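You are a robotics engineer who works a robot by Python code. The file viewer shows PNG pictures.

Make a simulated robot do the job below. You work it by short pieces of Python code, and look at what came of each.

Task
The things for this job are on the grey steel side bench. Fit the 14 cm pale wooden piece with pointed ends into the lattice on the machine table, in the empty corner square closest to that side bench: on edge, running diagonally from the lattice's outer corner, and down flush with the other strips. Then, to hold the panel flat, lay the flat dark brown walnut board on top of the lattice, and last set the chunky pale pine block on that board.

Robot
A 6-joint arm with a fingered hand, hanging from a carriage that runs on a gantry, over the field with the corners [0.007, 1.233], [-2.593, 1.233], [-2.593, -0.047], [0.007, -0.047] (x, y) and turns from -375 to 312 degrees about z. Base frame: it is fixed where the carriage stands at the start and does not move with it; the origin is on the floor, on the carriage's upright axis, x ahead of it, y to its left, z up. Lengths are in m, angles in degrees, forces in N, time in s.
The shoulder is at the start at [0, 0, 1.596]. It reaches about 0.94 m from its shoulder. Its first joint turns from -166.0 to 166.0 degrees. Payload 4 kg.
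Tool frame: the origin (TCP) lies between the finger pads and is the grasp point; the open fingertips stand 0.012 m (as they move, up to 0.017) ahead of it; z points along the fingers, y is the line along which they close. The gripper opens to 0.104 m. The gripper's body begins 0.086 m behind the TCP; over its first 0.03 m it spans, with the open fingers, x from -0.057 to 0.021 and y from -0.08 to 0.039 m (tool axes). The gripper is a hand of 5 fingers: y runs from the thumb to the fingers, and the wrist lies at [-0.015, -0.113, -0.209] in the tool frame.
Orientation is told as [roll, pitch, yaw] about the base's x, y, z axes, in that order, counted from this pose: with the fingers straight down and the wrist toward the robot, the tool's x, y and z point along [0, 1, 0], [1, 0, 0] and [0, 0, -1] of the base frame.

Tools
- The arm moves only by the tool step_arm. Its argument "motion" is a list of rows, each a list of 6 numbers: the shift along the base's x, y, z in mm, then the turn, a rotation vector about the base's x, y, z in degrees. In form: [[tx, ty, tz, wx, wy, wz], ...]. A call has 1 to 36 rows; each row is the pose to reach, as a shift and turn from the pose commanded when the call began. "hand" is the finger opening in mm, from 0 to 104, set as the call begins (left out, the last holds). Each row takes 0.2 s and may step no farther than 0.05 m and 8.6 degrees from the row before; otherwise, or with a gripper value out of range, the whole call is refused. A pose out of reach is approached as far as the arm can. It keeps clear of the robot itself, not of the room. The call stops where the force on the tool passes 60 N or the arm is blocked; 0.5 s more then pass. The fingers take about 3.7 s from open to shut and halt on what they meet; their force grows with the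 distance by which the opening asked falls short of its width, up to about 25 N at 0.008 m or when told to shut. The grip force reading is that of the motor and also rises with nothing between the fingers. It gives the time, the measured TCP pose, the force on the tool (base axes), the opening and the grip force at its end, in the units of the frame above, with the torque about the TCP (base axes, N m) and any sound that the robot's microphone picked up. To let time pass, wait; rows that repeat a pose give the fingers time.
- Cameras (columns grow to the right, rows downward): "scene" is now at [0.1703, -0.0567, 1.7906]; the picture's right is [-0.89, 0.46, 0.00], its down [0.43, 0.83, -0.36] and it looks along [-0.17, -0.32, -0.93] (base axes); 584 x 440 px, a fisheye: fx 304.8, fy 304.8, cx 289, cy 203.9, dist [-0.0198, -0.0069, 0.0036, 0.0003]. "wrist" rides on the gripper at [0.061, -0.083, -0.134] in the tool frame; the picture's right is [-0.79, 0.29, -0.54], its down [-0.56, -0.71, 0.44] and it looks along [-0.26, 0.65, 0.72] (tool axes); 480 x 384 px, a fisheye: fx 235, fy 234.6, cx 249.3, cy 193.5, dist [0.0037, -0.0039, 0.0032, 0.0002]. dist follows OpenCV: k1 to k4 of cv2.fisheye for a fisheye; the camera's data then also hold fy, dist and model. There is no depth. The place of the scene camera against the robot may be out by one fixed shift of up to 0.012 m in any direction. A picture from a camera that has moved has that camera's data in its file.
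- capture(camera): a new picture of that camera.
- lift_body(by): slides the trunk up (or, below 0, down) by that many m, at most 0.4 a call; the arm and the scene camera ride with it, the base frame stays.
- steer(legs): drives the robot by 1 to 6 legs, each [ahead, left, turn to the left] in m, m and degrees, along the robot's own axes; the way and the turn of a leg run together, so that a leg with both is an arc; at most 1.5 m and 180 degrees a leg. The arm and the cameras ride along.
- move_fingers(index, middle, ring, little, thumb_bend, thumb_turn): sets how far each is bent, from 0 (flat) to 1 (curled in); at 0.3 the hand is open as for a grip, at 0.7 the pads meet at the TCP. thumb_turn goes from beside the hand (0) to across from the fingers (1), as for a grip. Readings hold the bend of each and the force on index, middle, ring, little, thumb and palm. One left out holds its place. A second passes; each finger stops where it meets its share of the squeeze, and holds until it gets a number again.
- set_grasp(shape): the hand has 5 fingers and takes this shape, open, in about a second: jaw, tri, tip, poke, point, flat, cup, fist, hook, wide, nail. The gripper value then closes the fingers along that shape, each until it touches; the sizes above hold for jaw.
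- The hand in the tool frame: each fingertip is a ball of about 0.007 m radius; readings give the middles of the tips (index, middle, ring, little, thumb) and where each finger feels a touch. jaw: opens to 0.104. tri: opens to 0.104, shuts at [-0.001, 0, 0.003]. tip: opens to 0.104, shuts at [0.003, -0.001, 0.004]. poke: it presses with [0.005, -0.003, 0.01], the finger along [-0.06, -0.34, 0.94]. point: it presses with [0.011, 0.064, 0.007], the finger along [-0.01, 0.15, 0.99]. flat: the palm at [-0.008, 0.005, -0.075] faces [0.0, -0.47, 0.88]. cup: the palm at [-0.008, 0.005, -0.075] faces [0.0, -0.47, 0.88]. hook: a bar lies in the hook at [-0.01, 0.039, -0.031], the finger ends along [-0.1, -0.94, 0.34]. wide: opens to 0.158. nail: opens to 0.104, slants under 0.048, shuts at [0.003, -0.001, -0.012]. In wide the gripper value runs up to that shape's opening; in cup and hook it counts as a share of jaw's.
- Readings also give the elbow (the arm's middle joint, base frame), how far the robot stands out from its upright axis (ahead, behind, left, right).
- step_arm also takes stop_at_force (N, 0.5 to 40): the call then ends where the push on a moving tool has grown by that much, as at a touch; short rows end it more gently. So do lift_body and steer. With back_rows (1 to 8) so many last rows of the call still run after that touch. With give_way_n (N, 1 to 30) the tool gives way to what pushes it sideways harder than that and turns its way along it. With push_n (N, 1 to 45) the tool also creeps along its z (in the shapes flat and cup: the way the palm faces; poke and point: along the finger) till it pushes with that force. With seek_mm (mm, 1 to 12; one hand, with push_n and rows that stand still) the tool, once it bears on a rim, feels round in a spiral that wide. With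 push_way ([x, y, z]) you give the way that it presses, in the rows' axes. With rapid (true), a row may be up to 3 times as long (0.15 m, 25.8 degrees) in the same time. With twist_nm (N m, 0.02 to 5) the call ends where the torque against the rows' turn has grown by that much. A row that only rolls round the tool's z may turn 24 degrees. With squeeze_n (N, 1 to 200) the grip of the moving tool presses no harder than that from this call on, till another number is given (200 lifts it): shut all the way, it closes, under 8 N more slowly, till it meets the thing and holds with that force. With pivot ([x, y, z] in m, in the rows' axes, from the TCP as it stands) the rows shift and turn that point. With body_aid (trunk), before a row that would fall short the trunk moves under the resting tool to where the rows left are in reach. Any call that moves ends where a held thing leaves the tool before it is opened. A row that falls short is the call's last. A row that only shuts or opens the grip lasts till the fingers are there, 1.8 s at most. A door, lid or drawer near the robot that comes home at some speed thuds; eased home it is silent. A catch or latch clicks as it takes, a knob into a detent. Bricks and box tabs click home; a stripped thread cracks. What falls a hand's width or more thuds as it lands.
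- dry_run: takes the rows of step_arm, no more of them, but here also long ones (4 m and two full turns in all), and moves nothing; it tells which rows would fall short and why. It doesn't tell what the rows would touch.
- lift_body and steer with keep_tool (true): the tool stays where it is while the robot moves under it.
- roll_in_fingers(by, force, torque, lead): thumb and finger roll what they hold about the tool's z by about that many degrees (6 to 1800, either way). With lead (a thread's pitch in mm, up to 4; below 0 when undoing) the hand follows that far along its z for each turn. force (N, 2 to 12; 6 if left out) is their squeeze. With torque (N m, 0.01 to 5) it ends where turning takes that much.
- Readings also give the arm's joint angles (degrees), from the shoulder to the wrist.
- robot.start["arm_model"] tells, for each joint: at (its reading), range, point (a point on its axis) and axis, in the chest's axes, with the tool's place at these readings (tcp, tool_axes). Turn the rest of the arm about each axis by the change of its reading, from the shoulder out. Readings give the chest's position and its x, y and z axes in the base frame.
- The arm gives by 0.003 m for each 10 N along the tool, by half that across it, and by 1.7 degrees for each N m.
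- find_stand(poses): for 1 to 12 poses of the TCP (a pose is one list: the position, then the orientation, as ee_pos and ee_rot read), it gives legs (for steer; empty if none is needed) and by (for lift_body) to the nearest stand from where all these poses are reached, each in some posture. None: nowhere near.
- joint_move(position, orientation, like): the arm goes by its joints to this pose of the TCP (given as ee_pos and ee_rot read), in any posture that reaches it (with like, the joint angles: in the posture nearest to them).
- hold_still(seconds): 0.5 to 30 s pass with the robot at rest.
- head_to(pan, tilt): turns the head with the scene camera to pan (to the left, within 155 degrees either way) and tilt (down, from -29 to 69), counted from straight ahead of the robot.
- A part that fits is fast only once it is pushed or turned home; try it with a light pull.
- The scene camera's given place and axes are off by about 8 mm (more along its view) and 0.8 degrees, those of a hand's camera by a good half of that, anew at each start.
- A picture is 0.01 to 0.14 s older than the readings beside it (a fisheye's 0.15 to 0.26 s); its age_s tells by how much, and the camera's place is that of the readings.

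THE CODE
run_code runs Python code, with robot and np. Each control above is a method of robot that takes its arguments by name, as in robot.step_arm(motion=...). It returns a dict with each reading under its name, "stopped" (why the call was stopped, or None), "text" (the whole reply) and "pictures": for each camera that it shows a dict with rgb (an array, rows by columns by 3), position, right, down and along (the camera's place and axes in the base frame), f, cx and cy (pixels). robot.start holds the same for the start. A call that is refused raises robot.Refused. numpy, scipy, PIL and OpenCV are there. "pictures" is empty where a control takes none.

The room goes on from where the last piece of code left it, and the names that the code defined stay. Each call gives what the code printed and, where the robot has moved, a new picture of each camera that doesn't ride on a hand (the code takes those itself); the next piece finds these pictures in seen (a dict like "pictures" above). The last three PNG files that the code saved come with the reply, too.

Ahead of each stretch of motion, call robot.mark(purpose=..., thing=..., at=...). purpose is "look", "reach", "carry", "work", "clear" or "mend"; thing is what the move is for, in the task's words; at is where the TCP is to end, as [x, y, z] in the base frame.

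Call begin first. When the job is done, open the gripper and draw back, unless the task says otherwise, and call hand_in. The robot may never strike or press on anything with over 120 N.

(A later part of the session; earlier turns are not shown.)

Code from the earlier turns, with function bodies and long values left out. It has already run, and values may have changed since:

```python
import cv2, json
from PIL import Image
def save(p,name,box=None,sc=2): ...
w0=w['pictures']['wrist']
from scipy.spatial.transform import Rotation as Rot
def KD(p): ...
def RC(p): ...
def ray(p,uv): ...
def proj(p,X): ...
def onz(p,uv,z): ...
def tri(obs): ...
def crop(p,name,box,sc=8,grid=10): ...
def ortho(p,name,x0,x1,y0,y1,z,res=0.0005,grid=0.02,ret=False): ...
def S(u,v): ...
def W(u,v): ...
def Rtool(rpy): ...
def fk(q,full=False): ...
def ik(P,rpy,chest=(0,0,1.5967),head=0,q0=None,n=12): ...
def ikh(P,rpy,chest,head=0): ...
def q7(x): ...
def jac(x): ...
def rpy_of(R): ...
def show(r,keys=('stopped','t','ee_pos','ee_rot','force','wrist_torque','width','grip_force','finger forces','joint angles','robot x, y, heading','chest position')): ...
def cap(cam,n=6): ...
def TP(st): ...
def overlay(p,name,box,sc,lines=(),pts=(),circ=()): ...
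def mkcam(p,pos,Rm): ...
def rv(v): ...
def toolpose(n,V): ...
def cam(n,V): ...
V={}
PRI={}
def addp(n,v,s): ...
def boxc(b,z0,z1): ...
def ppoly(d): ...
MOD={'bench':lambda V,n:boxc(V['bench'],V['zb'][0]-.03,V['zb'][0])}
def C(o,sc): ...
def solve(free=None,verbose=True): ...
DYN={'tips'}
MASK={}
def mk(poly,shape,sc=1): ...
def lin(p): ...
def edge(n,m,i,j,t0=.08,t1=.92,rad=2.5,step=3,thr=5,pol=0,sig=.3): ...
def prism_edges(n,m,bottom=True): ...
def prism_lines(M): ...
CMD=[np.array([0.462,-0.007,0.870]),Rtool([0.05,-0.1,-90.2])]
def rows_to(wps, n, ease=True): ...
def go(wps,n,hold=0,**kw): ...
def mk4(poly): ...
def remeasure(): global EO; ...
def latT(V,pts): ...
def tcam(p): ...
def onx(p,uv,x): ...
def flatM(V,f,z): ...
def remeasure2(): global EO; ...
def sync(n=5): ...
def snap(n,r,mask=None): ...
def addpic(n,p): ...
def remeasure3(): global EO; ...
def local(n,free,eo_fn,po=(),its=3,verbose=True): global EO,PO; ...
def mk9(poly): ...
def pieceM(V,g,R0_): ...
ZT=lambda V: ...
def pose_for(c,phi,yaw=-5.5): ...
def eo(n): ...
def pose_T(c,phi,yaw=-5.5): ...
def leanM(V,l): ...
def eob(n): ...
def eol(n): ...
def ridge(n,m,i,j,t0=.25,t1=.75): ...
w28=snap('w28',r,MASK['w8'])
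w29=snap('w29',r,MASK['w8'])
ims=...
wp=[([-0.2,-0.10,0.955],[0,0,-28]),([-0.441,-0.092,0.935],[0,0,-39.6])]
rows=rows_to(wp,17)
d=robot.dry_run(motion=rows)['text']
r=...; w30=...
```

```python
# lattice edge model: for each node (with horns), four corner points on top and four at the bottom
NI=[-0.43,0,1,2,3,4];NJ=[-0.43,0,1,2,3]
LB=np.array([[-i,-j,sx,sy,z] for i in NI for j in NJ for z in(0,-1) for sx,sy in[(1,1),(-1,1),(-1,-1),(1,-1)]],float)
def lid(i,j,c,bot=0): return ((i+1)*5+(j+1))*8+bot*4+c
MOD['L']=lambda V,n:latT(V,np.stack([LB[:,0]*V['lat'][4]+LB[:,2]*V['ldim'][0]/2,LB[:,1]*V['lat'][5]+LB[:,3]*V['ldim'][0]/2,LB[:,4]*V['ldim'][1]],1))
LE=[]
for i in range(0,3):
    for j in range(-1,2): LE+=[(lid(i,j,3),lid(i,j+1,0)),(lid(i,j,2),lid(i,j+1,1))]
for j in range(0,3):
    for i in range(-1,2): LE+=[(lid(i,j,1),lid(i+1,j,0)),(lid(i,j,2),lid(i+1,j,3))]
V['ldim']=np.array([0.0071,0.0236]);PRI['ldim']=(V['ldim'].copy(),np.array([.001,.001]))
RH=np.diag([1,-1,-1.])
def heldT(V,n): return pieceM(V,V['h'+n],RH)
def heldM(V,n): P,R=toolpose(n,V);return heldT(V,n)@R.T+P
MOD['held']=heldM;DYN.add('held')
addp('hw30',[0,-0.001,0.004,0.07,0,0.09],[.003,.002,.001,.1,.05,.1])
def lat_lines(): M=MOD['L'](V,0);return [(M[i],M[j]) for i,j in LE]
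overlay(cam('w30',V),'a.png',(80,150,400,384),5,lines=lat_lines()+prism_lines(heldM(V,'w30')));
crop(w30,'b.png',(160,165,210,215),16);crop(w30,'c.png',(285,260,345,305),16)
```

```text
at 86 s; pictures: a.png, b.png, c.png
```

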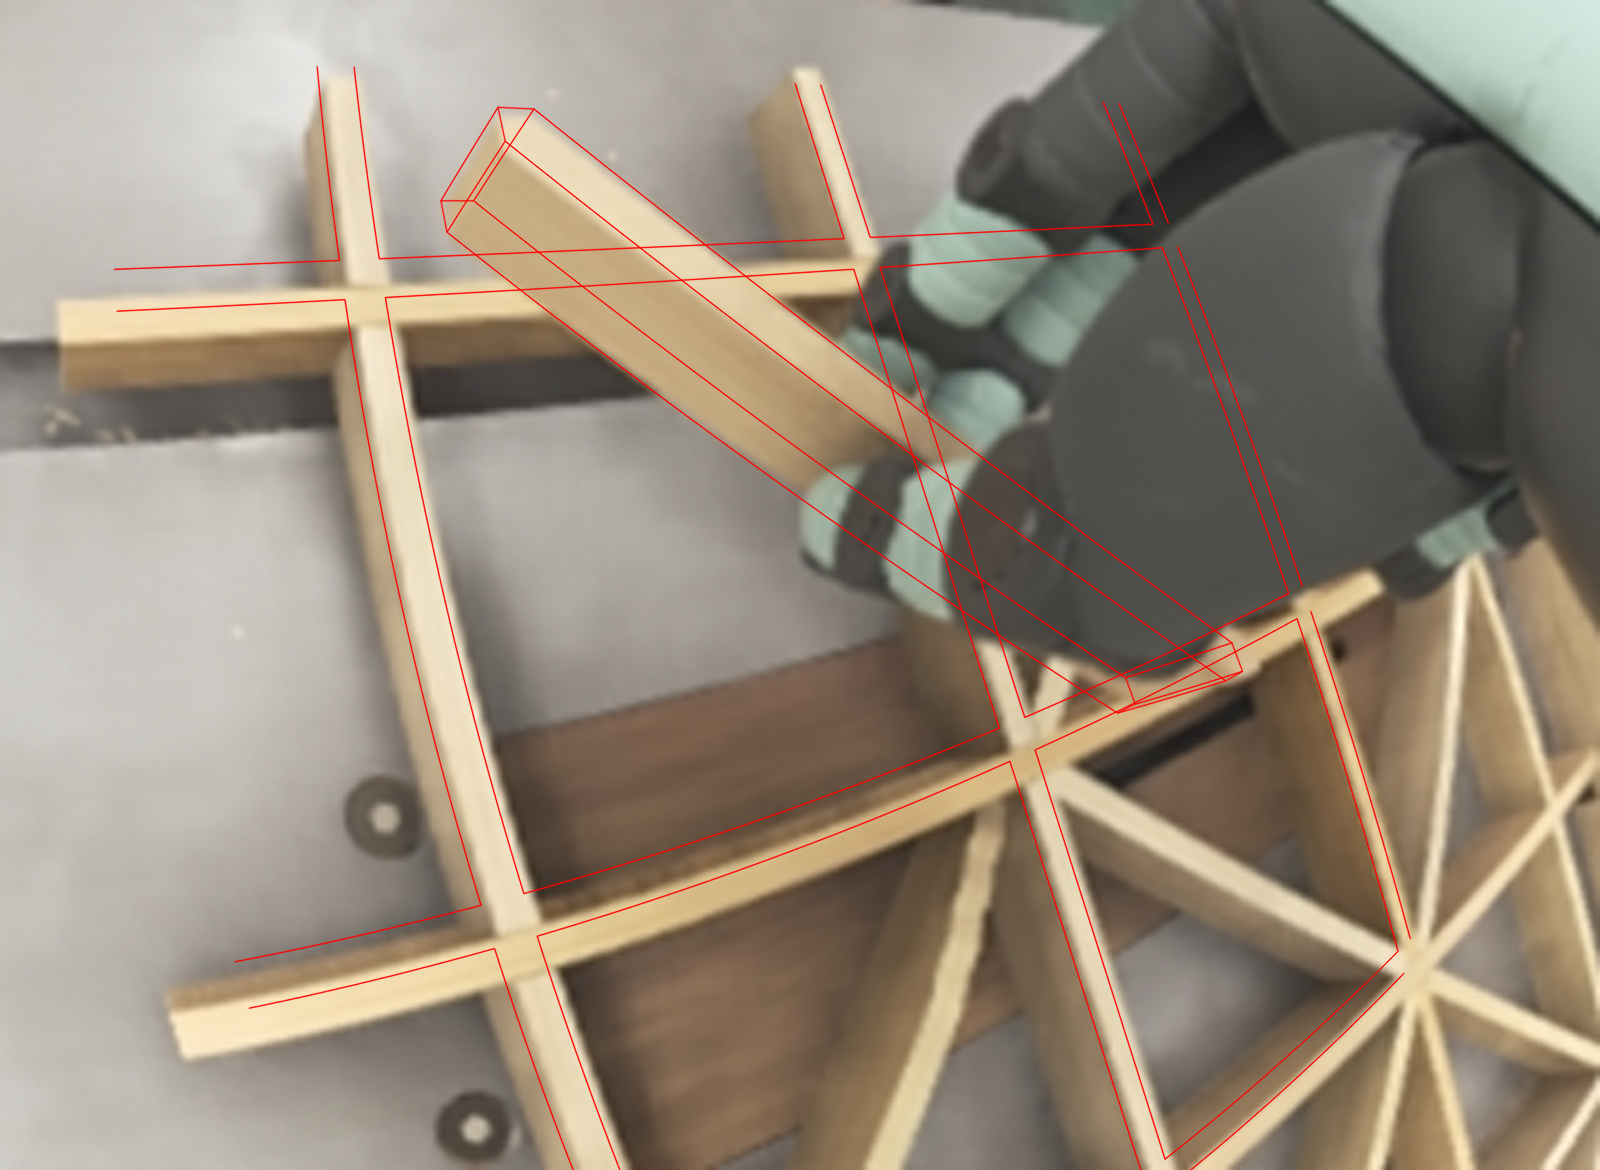

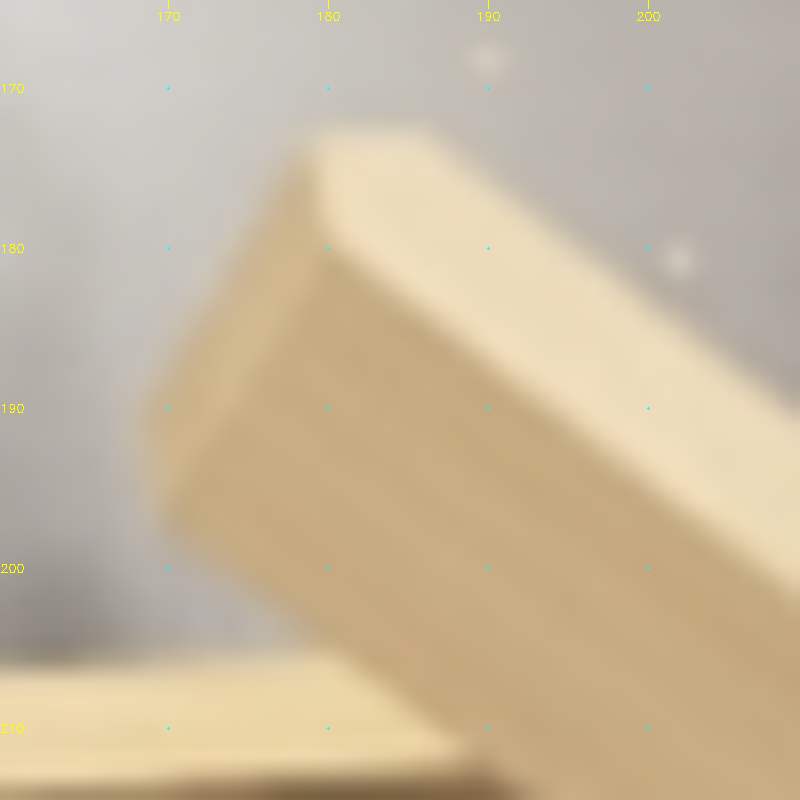

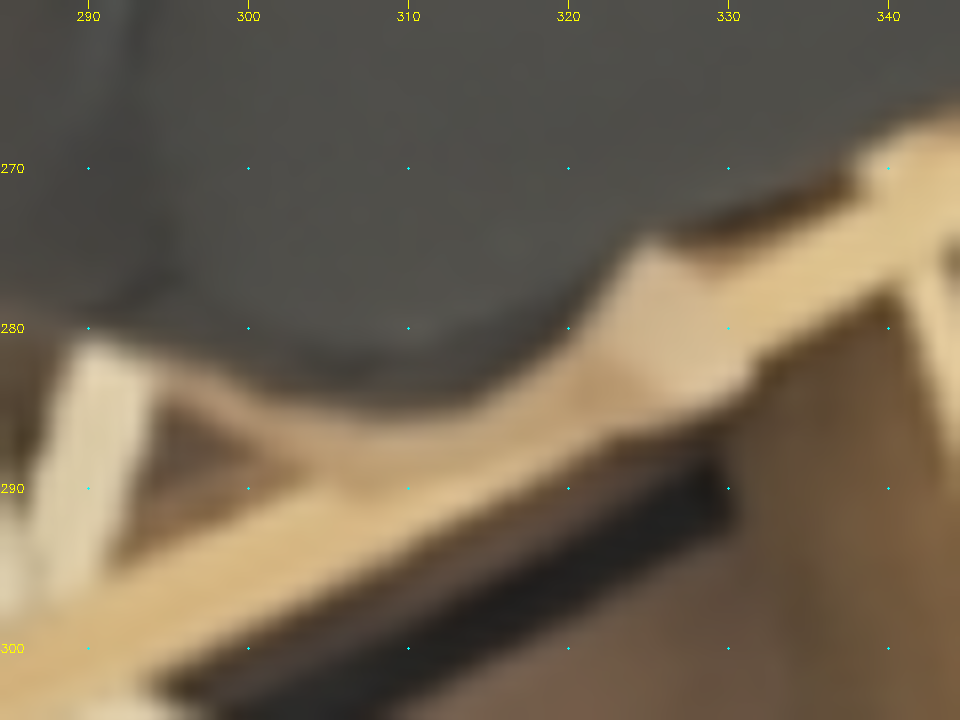

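```python
ca=C((80,150),5)
HM=mk([(1440,480),(1250,440),(1040,365),(975,385),(820,510),(735,650),(760,715),(710,750),(715,795),(820,845),(880,850),(920,890),(1010,865),(1000,830),(1090,820),(1160,795),(1280,970),(1340,1000),(1335,1152),(1440,1152)],w0['rgb'].shape,3)
def hull_mask(n,M,d=4):
    uv=proj(cam(n,V),np.concatenate([np.linspace(a,b,8) for a,b in prism_lines(M)]));m=np.zeros((384,480),np.uint8)
    cv2.fillConvexPoly(m,cv2.convexHull(np.round(uv).astype(np.int32)),1);return cv2.dilate(m,np.ones((2*d+1,2*d+1),np.uint8))
def eoL(n,held=True):
    MASK[n]=np.maximum(HM,hull_mask(n,heldM(V,n))) if held else MASK[n]
    return sum([edge(n,'L',i,j,.1,.9,rad=1.5) for i,j in LE],[])
def eoH(n):
    MASK[n]=HM
    return sum([edge(n,'held',i,j,t0,t1,rad=1.5,step=st) for i,j,t0,t1,st in[(1,2,.03,.52,3),(5,4,.03,.55,3),(7,8,.03,.42,3),(0,6,.12,.88,2),(0,5,.3,.7,1)]],[])
PRI['lat']=(np.array([-0.39,-0.039,0.884,0,0.106,0.106]),np.array([.02,.02,.005,.03,.0005,.0005]))
po=[('w30','nodes',0,ca(372,306),1),('w30','nodes',4,ca(519,958),1),('w30','nodes',5,ca(1028,761),1),('w30','nodes',10,ca(1413,966),1)]
poh=[('w30','held',i,np.array(uv),s) for i,uv,s in[(0,(178.7,172.8),.6),(5,(186.2,172.6),.6),(1,(180.2,179.8),.6),(6,(168.2,191.2),.7),(7,(169.6,197.3),.7),(3,(331.8,283.3),.5),(2,(327.5,286),.7),(4,(329.5,277.6),.8)]]
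local('w30',['lat'],lambda:[],po=po,its=1,verbose=False)
local('w30',['lat','ldim','hw30','dw30'],lambda:eoL('w30')+eoH('w30'),po=poh)
def report(n):
    M=heldM(V,n);P,R=toolpose(n,V);cen=latT(V,[[-V['lat'][4]/2,-V['lat'][5]/2,0]])[0]
    Rd=rv([0,0,V['lat'][3]+np.pi/4]);Q=(M-cen)@Rd*1e3
    print('tcp',P,rpy_of(R));print('tips bottom',Q[6],Q[9],'top',Q[0],Q[3]);print('half diag',(V['lat'][4:].mean()-V['ldim'][0])*707.1)
    Rp=R@rv(V['h'+n][3:])@RH;print('piece rot in cell frame',np.degrees(Rot.from_matrix(Rd.T@Rp).as_rotvec()),'in hand',np.degrees(V['h'+n][3:]))
    return cen,Rd
report('w30')
overlay(cam('w30',V),'a.png',(80,150,400,384),5,lines=lat_lines()+prism_lines(heldM(V,'w30')));
```

```text
cost 40.59738551679406 393
lat [-0.392  -0.0398  0.8826  0.0118  0.1048  0.1072] +- [0.0008 0.0007 0.001  0.0016 0.0004 0.0004]
ldim [0.0072 0.0236] +- [0.0001 0.001 ]
dw30 [ 0.      0.      0.      0.0002 -0.0004 -0.    ] +- [0.0007 0.0007 0.0007 0.0013 0.0011 0.0014]
hw30 [-0.0007 -0.0014  0.0023  0.04   -0.0212  0.0792] +- [0.0001 0.0003 0.0005 0.0085 0.0093 0.0072]
tcp [-0.4403 -0.0921  0.9379] [  0.0525  -0.0398 -39.336 ]
tips bottom [72.1809  1.233  39.8037] [-66.6992   0.0874  42.8339] top [72.7028  0.3285 63.3766] [-66.1772  -0.8171  66.4068]
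half diag 69.82814022448339
piece rot in cell frame [2.2023 1.259  0.4492] in hand [ 2.2932 -1.2164  4.5378]
at 86 s; pictures: a.png
```

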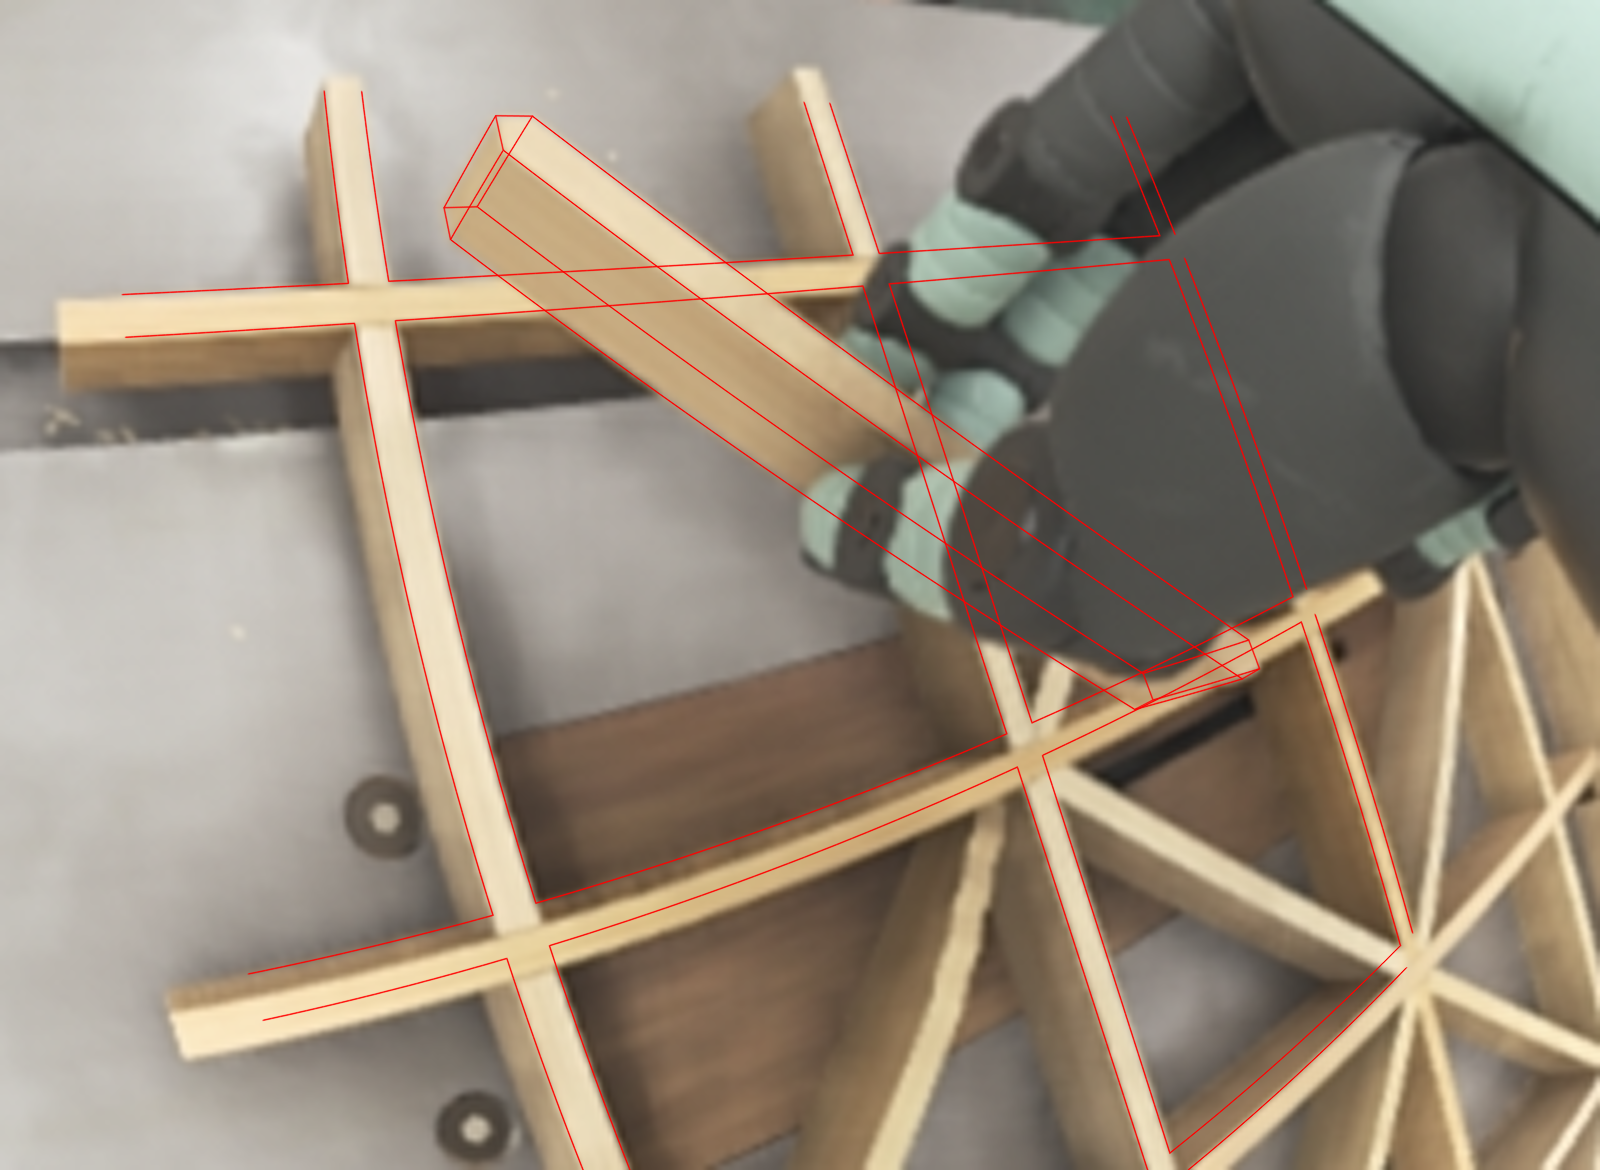

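```python
def eoL(n,held=True,rad=2):
    if held: MASK[n]=np.maximum(HM,hull_mask(n,heldM(V,n)))
    c=cam(n,V);M=MOD['L'](V,n);out=[]
    for k,(i,j) in enumerate(LE):
        i2,j2=LE[k^1];a=proj(c,(M[i]+M[j])/2);t=proj(c,M[i]*.49+M[j]*.51)-a;o=proj(c,(M[i2]+M[j2])/2)-a;nr=np.array([-t[1],t[0]])/np.linalg.norm(t)
        if abs(nr@o)<3.5: continue
        out+=edge(n,'L',i,j,.1,.9,rad=rad,pol=np.sign(nr@o))
    return out
V['lat'][4:]=0.106;PRI['lat']=(np.array([-0.39,-0.039,0.884,0,0.106,0.106]),np.array([.02,.02,.005,.03,.00005,.00005]))
local('w30',['lat','ldim','hw30','dw30'],lambda:eoL('w30')+eoH('w30'),po=poh+po)
report('w30')
overlay(cam('w30',V),'a.png',(80,150,400,384),5,lines=lat_lines()+prism_lines(heldM(V,'w30')));
```

```text
cost 20.625809278597497 431
lat [-0.3938 -0.0392  0.8852  0.0092  0.106   0.106 ] +- [0.0007 0.0007 0.0007 0.0015 0.     0.    ]
ldim [0.0072 0.0236] +- [0.0001 0.001 ]
dw30 [ 0.      0.     -0.     -0.0009 -0.0027 -0.    ] +- [0.0007 0.0007 0.0007 0.001  0.0009 0.0014]
hw30 [-0.0007 -0.0014  0.0023  0.04   -0.0212  0.0792] +- [0.0001 0.0003 0.0005 0.0085 0.0093 0.0072]
tcp [-0.4403 -0.0921  0.9379] [  0.0893  -0.1846 -39.3358]
tips bottom [72.9804 -1.3437 37.1562] [-65.8988  -2.8409  40.0698] top [73.4843 -2.1889 60.7317] [-65.3949  -3.6861  63.6453]
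half diag 69.89436080927128
piece rot in cell frame [2.0595 1.213  0.5966] in hand [ 2.2933 -1.2164  4.5378]
at 86 s; pictures: a.png
```

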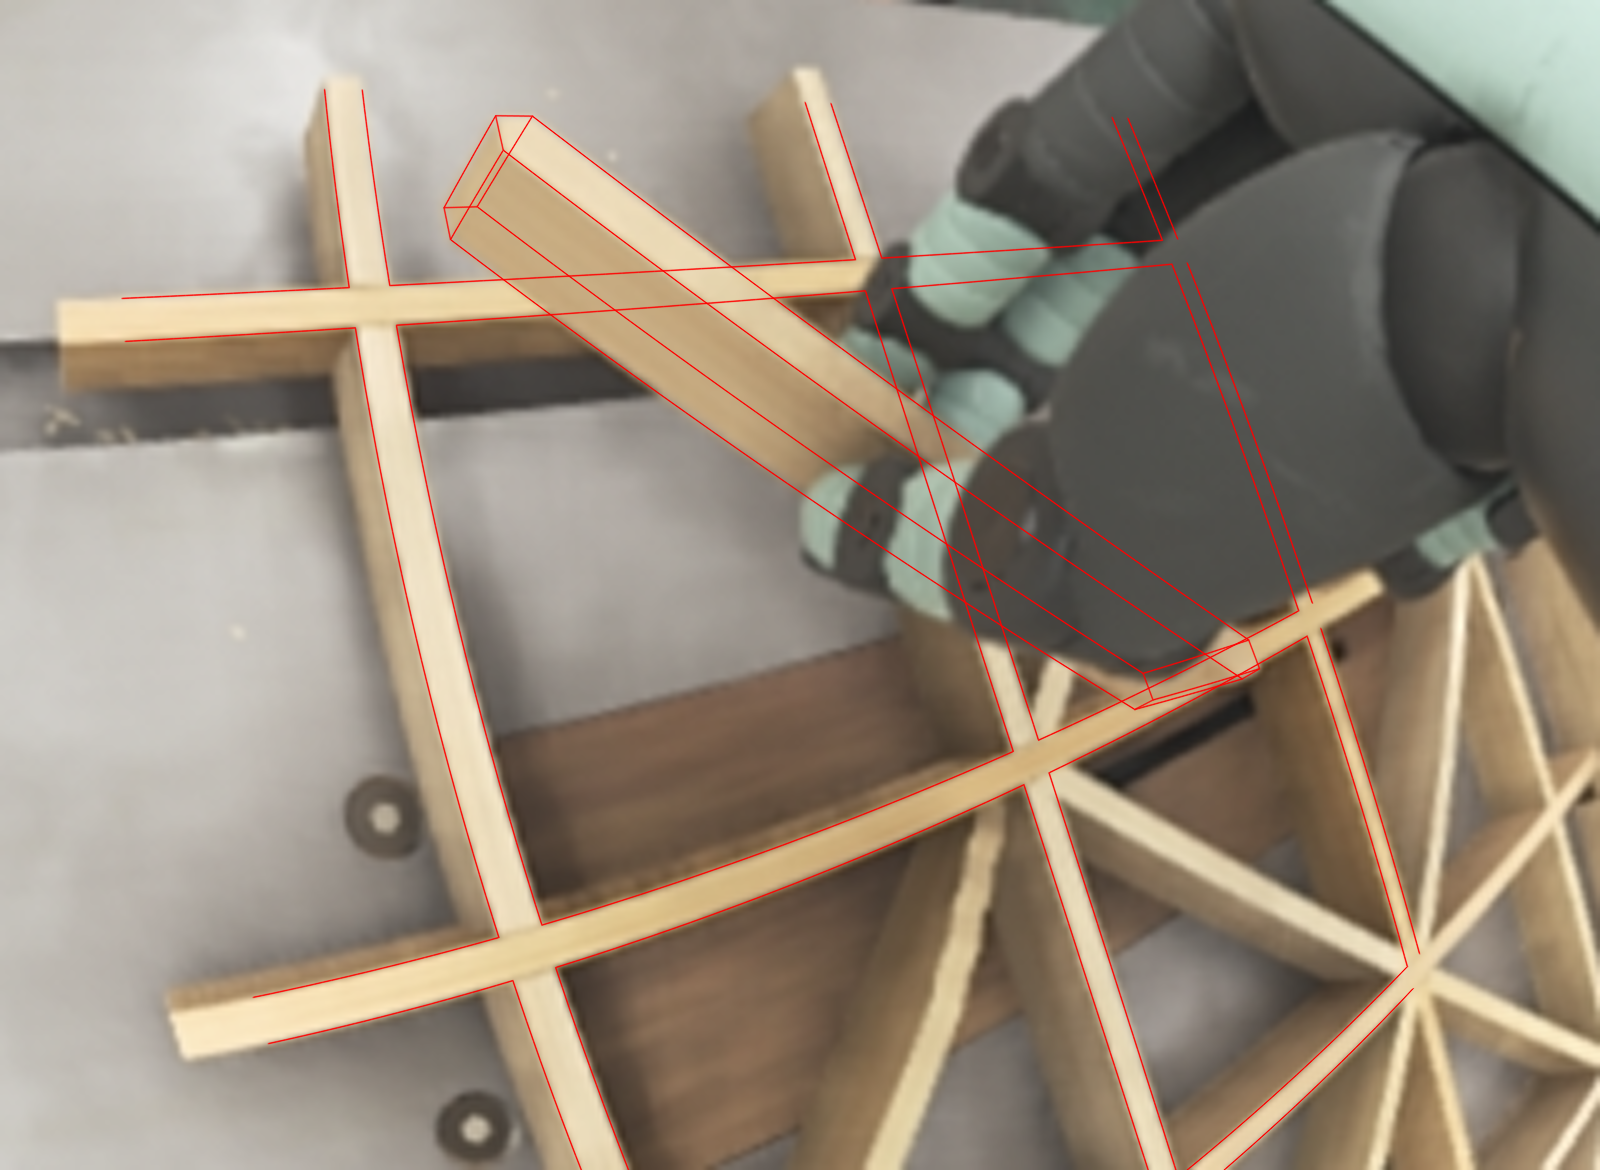

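```python
def target(n,far,near):
    # tool pose that puts the bottom tips at these cell-frame places (mm), piece upright
    P,R=toolpose(n,V);cen=latT(V,[[-V['lat'][4]/2,-V['lat'][5]/2,0]])[0];Rd=rv([0,0,V['lat'][3]+np.pi/4])
    L=V['pdim'][0]*1e3;far=np.array(far,float);dy,dz=near[0]-far[1],near[1]-far[2]
    ex=np.array([np.sqrt(L*L-dy*dy-dz*dz),dy,dz])/L;ey=np.cross([0,0,1],ex);ey/=np.linalg.norm(ey);Rp=Rd@np.stack([ex,ey,np.cross(ex,ey)],1)
    Rn=Rp@(rv(V['h'+n][3:])@RH).T
    return cen+Rd@far/1e3-Rn@heldT(V,n)[9],Rn
CMD[0],CMD[1]=toolpose('w30',V)
wp=[target('w30',(-66.5,0,8),(0,16.5)),target('w30',(-66.5,0,-3),(0,5.5))]
print(wp[-1][0],rpy_of(wp[-1][1]))
robot.mark(purpose='carry',thing='pale wooden piece with pointed ends',at=[-0.446,-0.092,0.877])
r=go(wp,8,stop_at_force=3);print(r['fingertips'],r.get('touch'))
w31=snap('w31',r,HM);addp('hw31',V['hw30'],[.002,.002,.001,.05,.03,.05])
local('w31',['dw31'],lambda:eoL('w31',rad=3))
overlay(cam('w31',V),'a.png',(100,130,380,340),5,lines=lat_lines()+prism_lines(heldM(V,'w31')));
crop(w31,'b.png',(150,165,210,215),16);crop(w31,'c.png',(285,260,345,310),16)
```

```text
[-0.4434 -0.0916  0.9006] [  4.6255  -2.6105 -40.1065]
{'stopped': None, 't': 87.6, 'ee_pos': [-0.4432, -0.0934, 0.8992], 'ee_rot': [4.2, -2.3, -40.6], 'force': [0.3, 0.7, 0.5], 'wrist_torque': [-0.01, 0.01, 0.01], 'width': 0.0033, 'grip_force': 5.6, 'finger forces': [3.3, 2.4, 0.0, 0.0, 5.7, 0.0], 'joint angles': [135.4, 14.6, 0.0, 50.1, -69.6, -48.0, -32.3], 'robot x, y, heading': [-0.3517, 0.2747, 0.8], 'chest position': [-0.3535, 0.2717, 1.6065]}
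[[0.0061, 0.0068, 0.0038], [-0.0101, 0.0065, 0.0034], [-0.0266, -0.0044, -0.0647], [-0.0429, -0.0071, -0.0697], [-0.0001, -0.0105, 0.003]] [[0.0062, 0.0018, 0.004], [-0.0096, 0.0021, 0.0026], None, None, [-0.0009, -0.0051, 0.0034]]
cost 85.11618217231182 229
dw31 [ 0.001   0.0007  0.003  -0.0005 -0.0004  0.001 ] +- [0.0001 0.0001 0.0001 0.0011 0.001  0.0007]
at 88 s; pictures: scene, a.png, b.png, c.png
```

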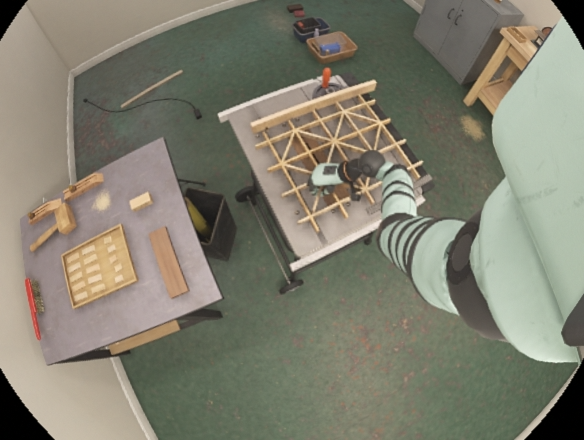

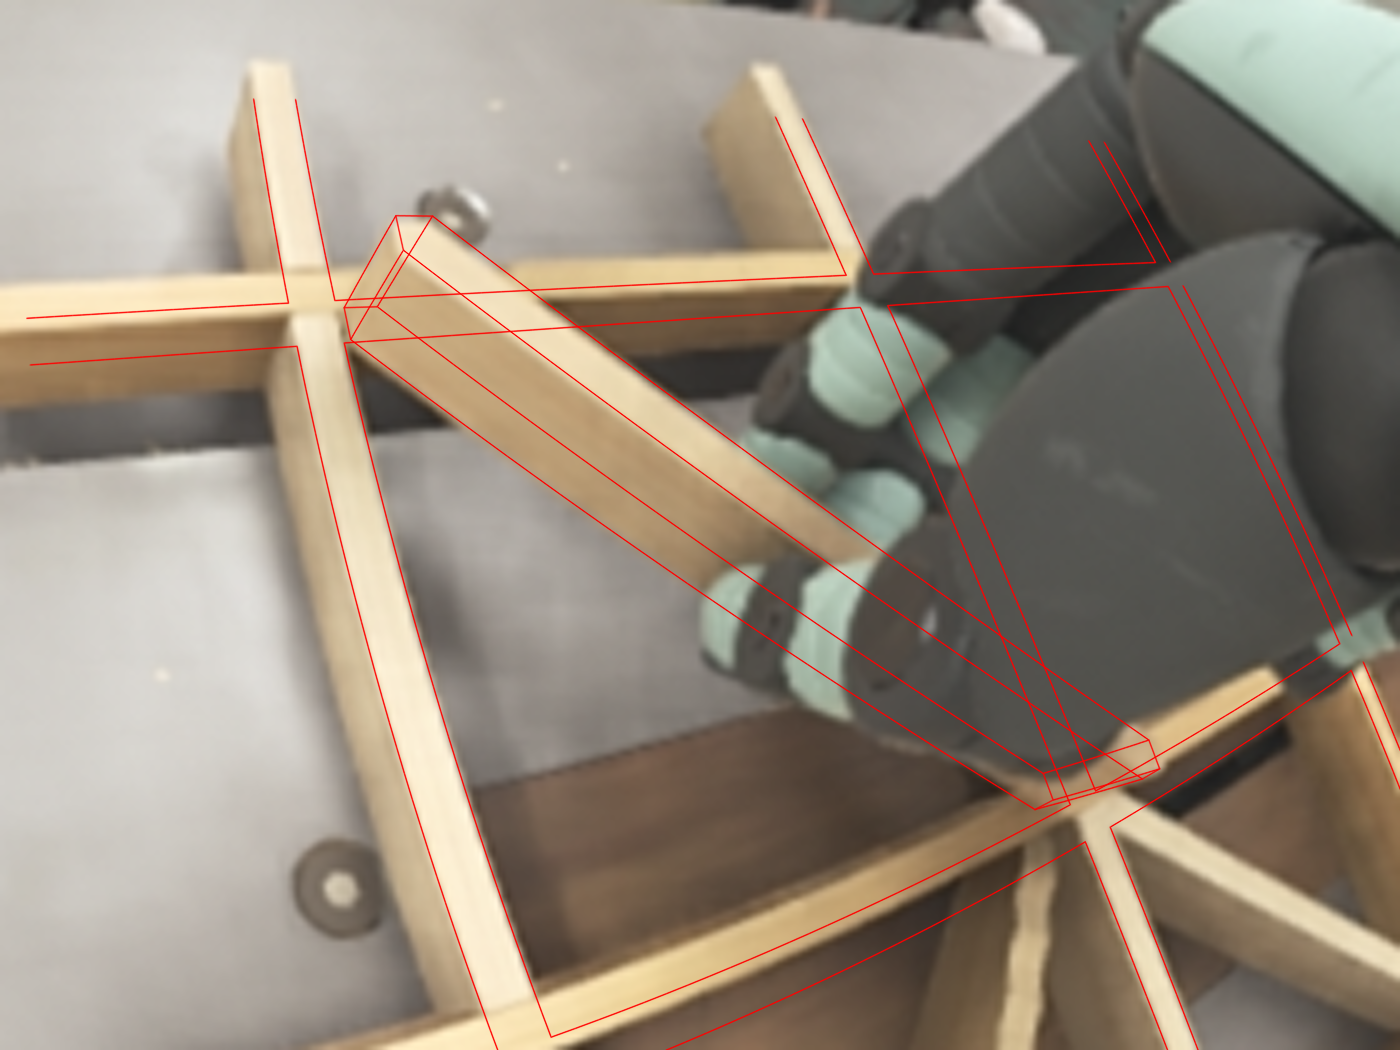

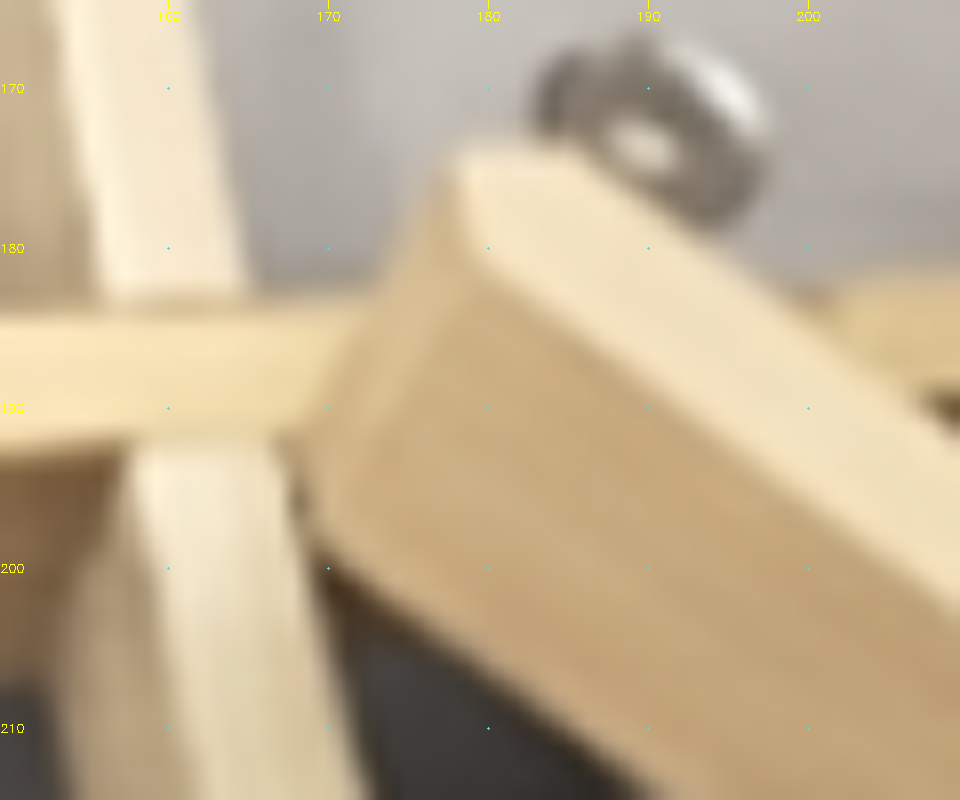

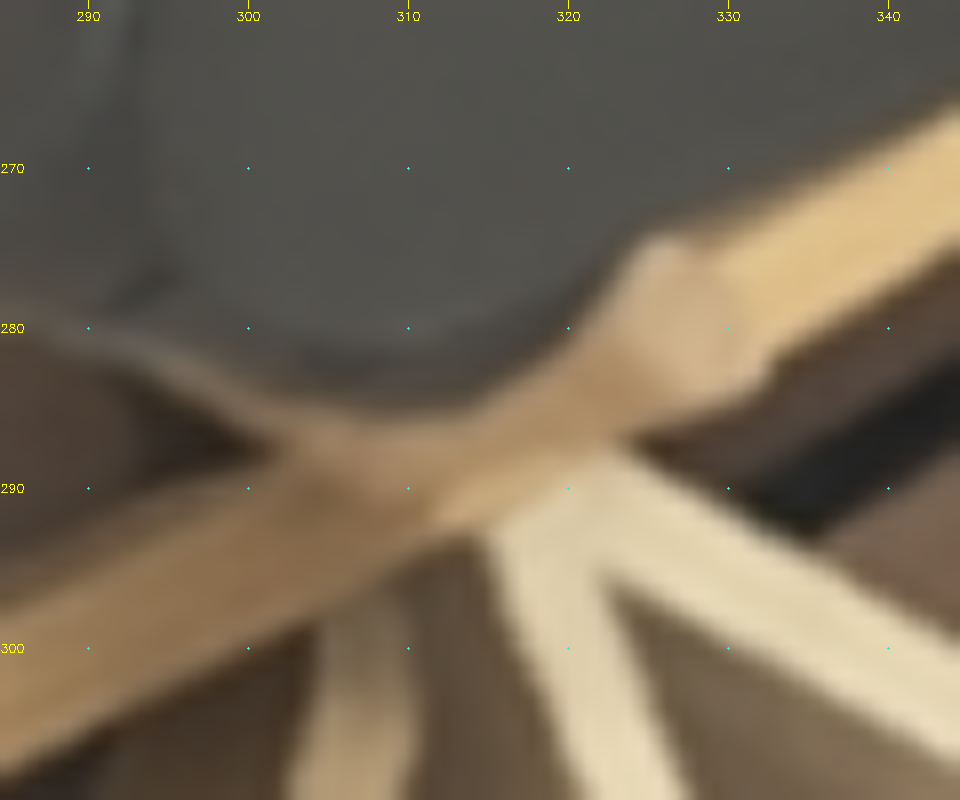

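```python
cb=C((100,130),5)
lat30=V['lat'].copy();V['dw31'][:]=0
po=[('w31','nodes',0,cb(308,291),1),('w31','nodes',4,cb(519,1028),1),('w31','nodes',5,cb(1085,793),1.5),('w31','nodes',1,cb(857,265),1.5)]
poh=[('w31','held',i,np.array(uv),s) for i,uv,s in[(0,(177.5,173.8),.6),(5,(185.4,173.6),.7),(1,(179.2,180.9),.6),(6,(167.8,192.2),.8),(7,(169.2,198.3),.7),(3,(332.4,283.3),.5),(2,(328,286),.7),(4,(330,277.6),.8)]]
local('w31',['lat'],lambda:[],po=po,its=1,verbose=False)
local('w31',['lat','ldim','hw31','dw31'],lambda:eoL('w31')+eoH('w31'),po=poh+po)
report('w31')
overlay(cam('w31',V),'a.png',(100,130,380,384),5,lines=lat_lines()+prism_lines(heldM(V,'w31')));
print('washer',onz(cam('w30',V),ca(385,818),lat30[2]-0.021),onz(cam('w31',V),cb(341,888),V['lat'][2]-0.021))
print(lat30)
```

```text
cost 15.810136448562638 483
lat [-0.3893 -0.0399  0.8822  0.0077  0.106   0.106 ] +- [0.0007 0.0007 0.0007 0.0015 0.     0.    ]
ldim [0.0071 0.0236] +- [0.0001 0.001 ]
dw31 [-0.      0.      0.     -0.0004 -0.0013 -0.    ] +- [0.0007 0.0007 0.0007 0.0009 0.0008 0.0014]
hw31 [-0.0007 -0.0018  0.0017  0.028  -0.0271  0.0707] +- [0.0001 0.0003 0.0005 0.0083 0.0091 0.0069]
tcp [-0.4443 -0.0924  0.8993] [  4.3236  -2.3244 -40.5257]
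tips bottom [68.2034  4.0938  6.9883] [-70.5446   3.824    0.0263] top [67.0236  4.2836 30.5525] [-71.7244   4.0138  23.5905]
half diag 69.90511541375952
piece rot in cell frame [-0.465  -2.8693  0.1006] in hand [ 1.6056 -1.5499  4.0493]
washer [-0.4757 -0.0287  0.8642] [-0.4712 -0.0293  0.8612]
[-0.3938 -0.0392  0.8852  0.0092  0.106   0.106 ]
at 88 s; pictures: a.png
```

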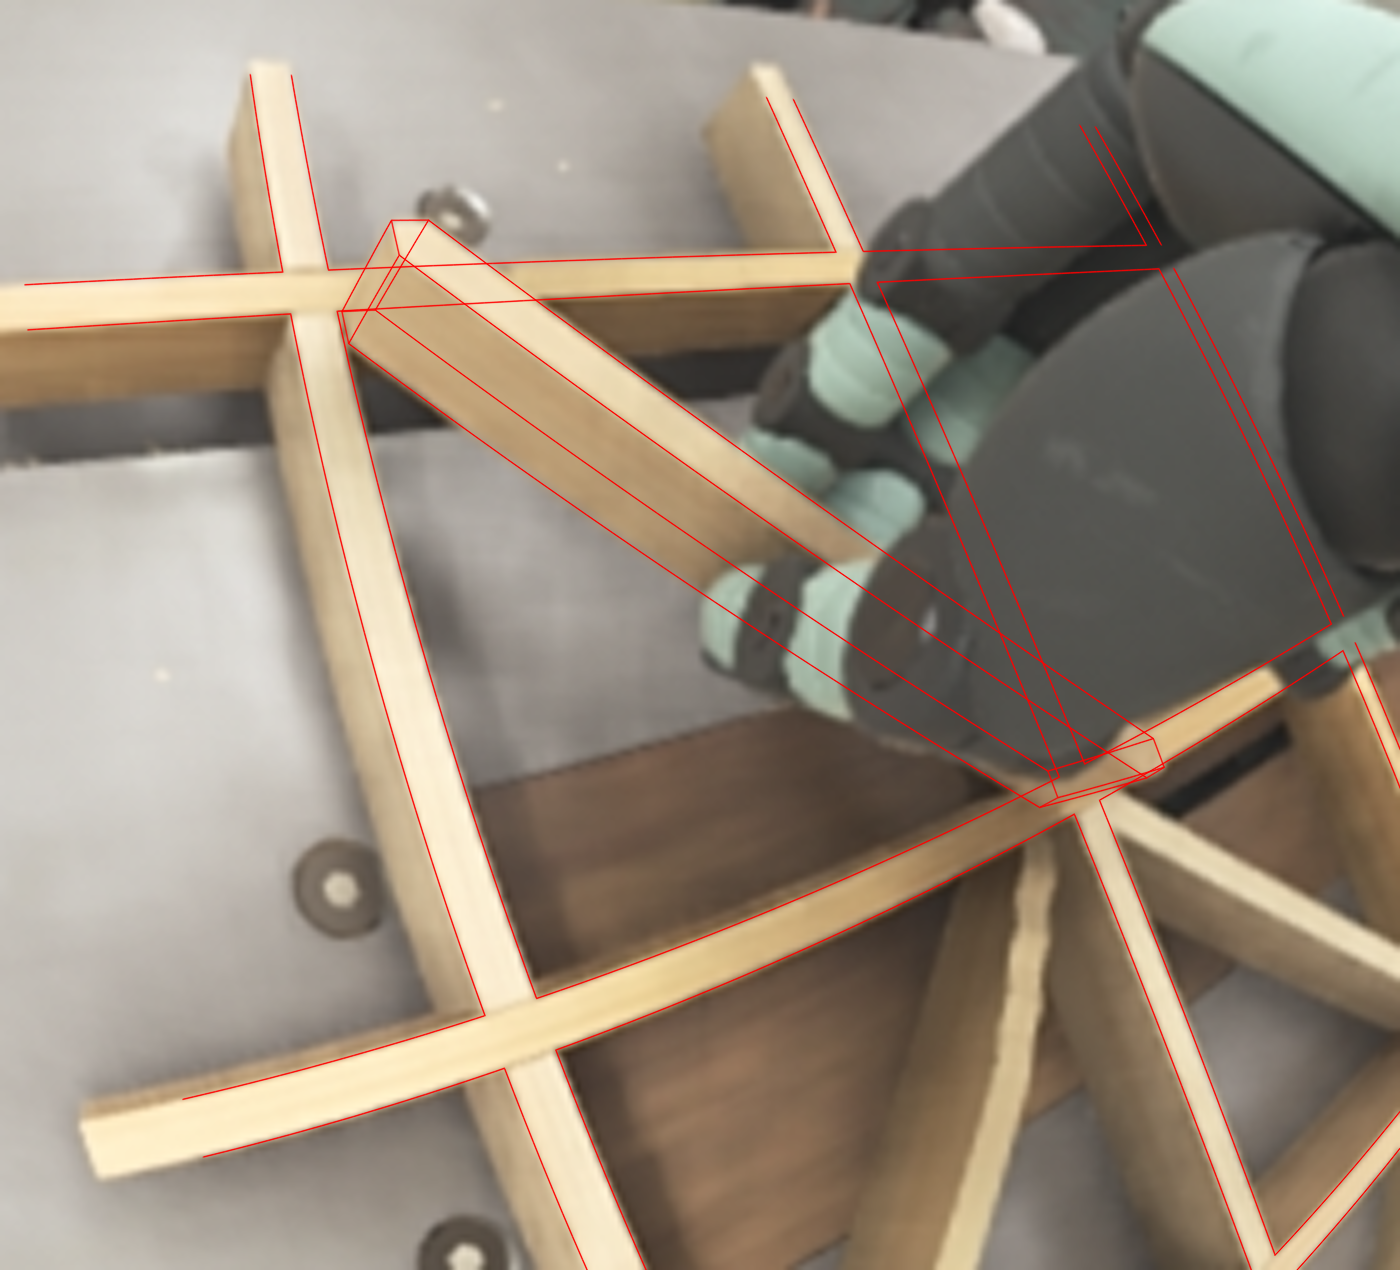

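```python
def rel(n,tg):
    P,R=toolpose(n,V);return np.r_[(tg[0]-P)*1e3,np.degrees(Rot.from_matrix(tg[1]@R.T).as_rotvec())]
a=rel('w31',target('w31',(-65,0,1),(0,8.5)));b=rel('w31',target('w31',(-65,0,-3.5),(0,4)))
print(a,b)
rows=[(a*[.5,.5,1.3,.5,.5,.5]).tolist(),a.tolist(),((a+b)/2).tolist(),b.tolist()]
r=robot.step_arm(motion=rows,stop_at_force=3);show(r);print(r['fingertips'],r.get('touch'))
def track(n,prev,r):
    w=snap(n,r,HM);addp('h'+n,V['h'+prev],[.002,.002,.001,.05,.03,.05]);PRI['d'+n]=(np.zeros(6),np.array([.003]*3+[.002]*3))
    # coarse search of the offset by image correlation on the lattice's top plane
    z=V['lat'][2];bx=(-0.56,-0.33,-0.2,0.02)
    def og(k):
        c=cam(k,V);m=np.maximum(HM,hull_mask(k,heldM(V,k)));g=ortho(c,None,*bx,z,ret=True).astype(np.float32);mm=ortho(c|{'rgb':(1-m)*255},None,*bx,z,ret=True)>250
        g=g[...,0]-g[...,2]+g[...,1]*.5;g=g-cv2.GaussianBlur(g,(0,0),8);return g*cv2.erode(mm.astype(np.uint8),np.ones((9,9)))
    A,B=og(prev),og(n);cc=cv2.matchTemplate(A,B[20:-20,20:-20],cv2.TM_CCORR);iy,ix=np.unravel_index(cc.argmax(),cc.shape)
    V['d'+n][:2]=[(ix-20)*.0005,-(iy-20)*.0005]
    local(n,['d'+n],lambda:eoL(n,rad=2.5),its=4)
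    return w
w32=track('w32','w31',r)
overlay(cam('w32',V),'a.png',(100,130,380,384),5,lines=lat_lines()+prism_lines(heldM(V,'w32')));
crop(w32,'b.png',(150,165,210,215),16);crop(w32,'c.png',(285,260,345,310),16)
report('w32');
```

```text
[ 6.7406  1.0454  1.2298  0.4886  0.175  -0.088 ] [ 6.7406  1.0454 -3.2702  0.4886  0.175  -0.088 ]
{'stopped': None, 't': 88.8, 'ee_pos': [-0.4375, -0.092, 0.8971], 'ee_rot': [4.7, -2.0, -40.5], 'force': [-0.3, 0.1, -0.6], 'wrist_torque': [0.0, 0.02, -0.01], 'width': 0.0029, 'grip_force': 5.7, 'finger forces': [3.3, 2.2, 0.0, 0.0, 5.4, 0.0], 'joint angles': [134.6, 14.3, 0.0, 50.0, -69.0, -47.9, -32.0], 'robot x, y, heading': [-0.3517, 0.2747, 0.8], 'chest position': [-0.3536, 0.2718, 1.6065]}
[[0.0061, 0.0068, 0.0038], [-0.0099, 0.0072, 0.0042], [-0.0266, -0.0044, -0.0647], [-0.0429, -0.0071, -0.0697], [-0.0001, -0.0105, 0.003]] [[0.0061, 0.0021, 0.004], [-0.0106, 0.0015, 0.0024], None, None, [0.0003, -0.005, 0.0032]]
cost 7.497595865036571 367
dw32 [ 0.0016 -0.0011 -0.0014 -0.0006 -0.0016 -0.0003] +- [0.     0.0001 0.0001 0.001  0.0008 0.0005]
tcp [-0.438  -0.0929  0.8951] [  4.7731  -2.2216 -40.5888]
tips bottom [72.3324 -0.7484  3.3416] [-66.3532  -0.9035  -4.6788] top [70.9697 -0.6118 26.8985] [-67.7158  -0.767   18.8781]
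half diag 69.90511541375952
piece rot in cell frame [-0.3326 -3.3102  0.0503] in hand [ 1.6056 -1.5499  4.0493]
at 89 s; pictures: scene, a.png, b.png, c.png
```

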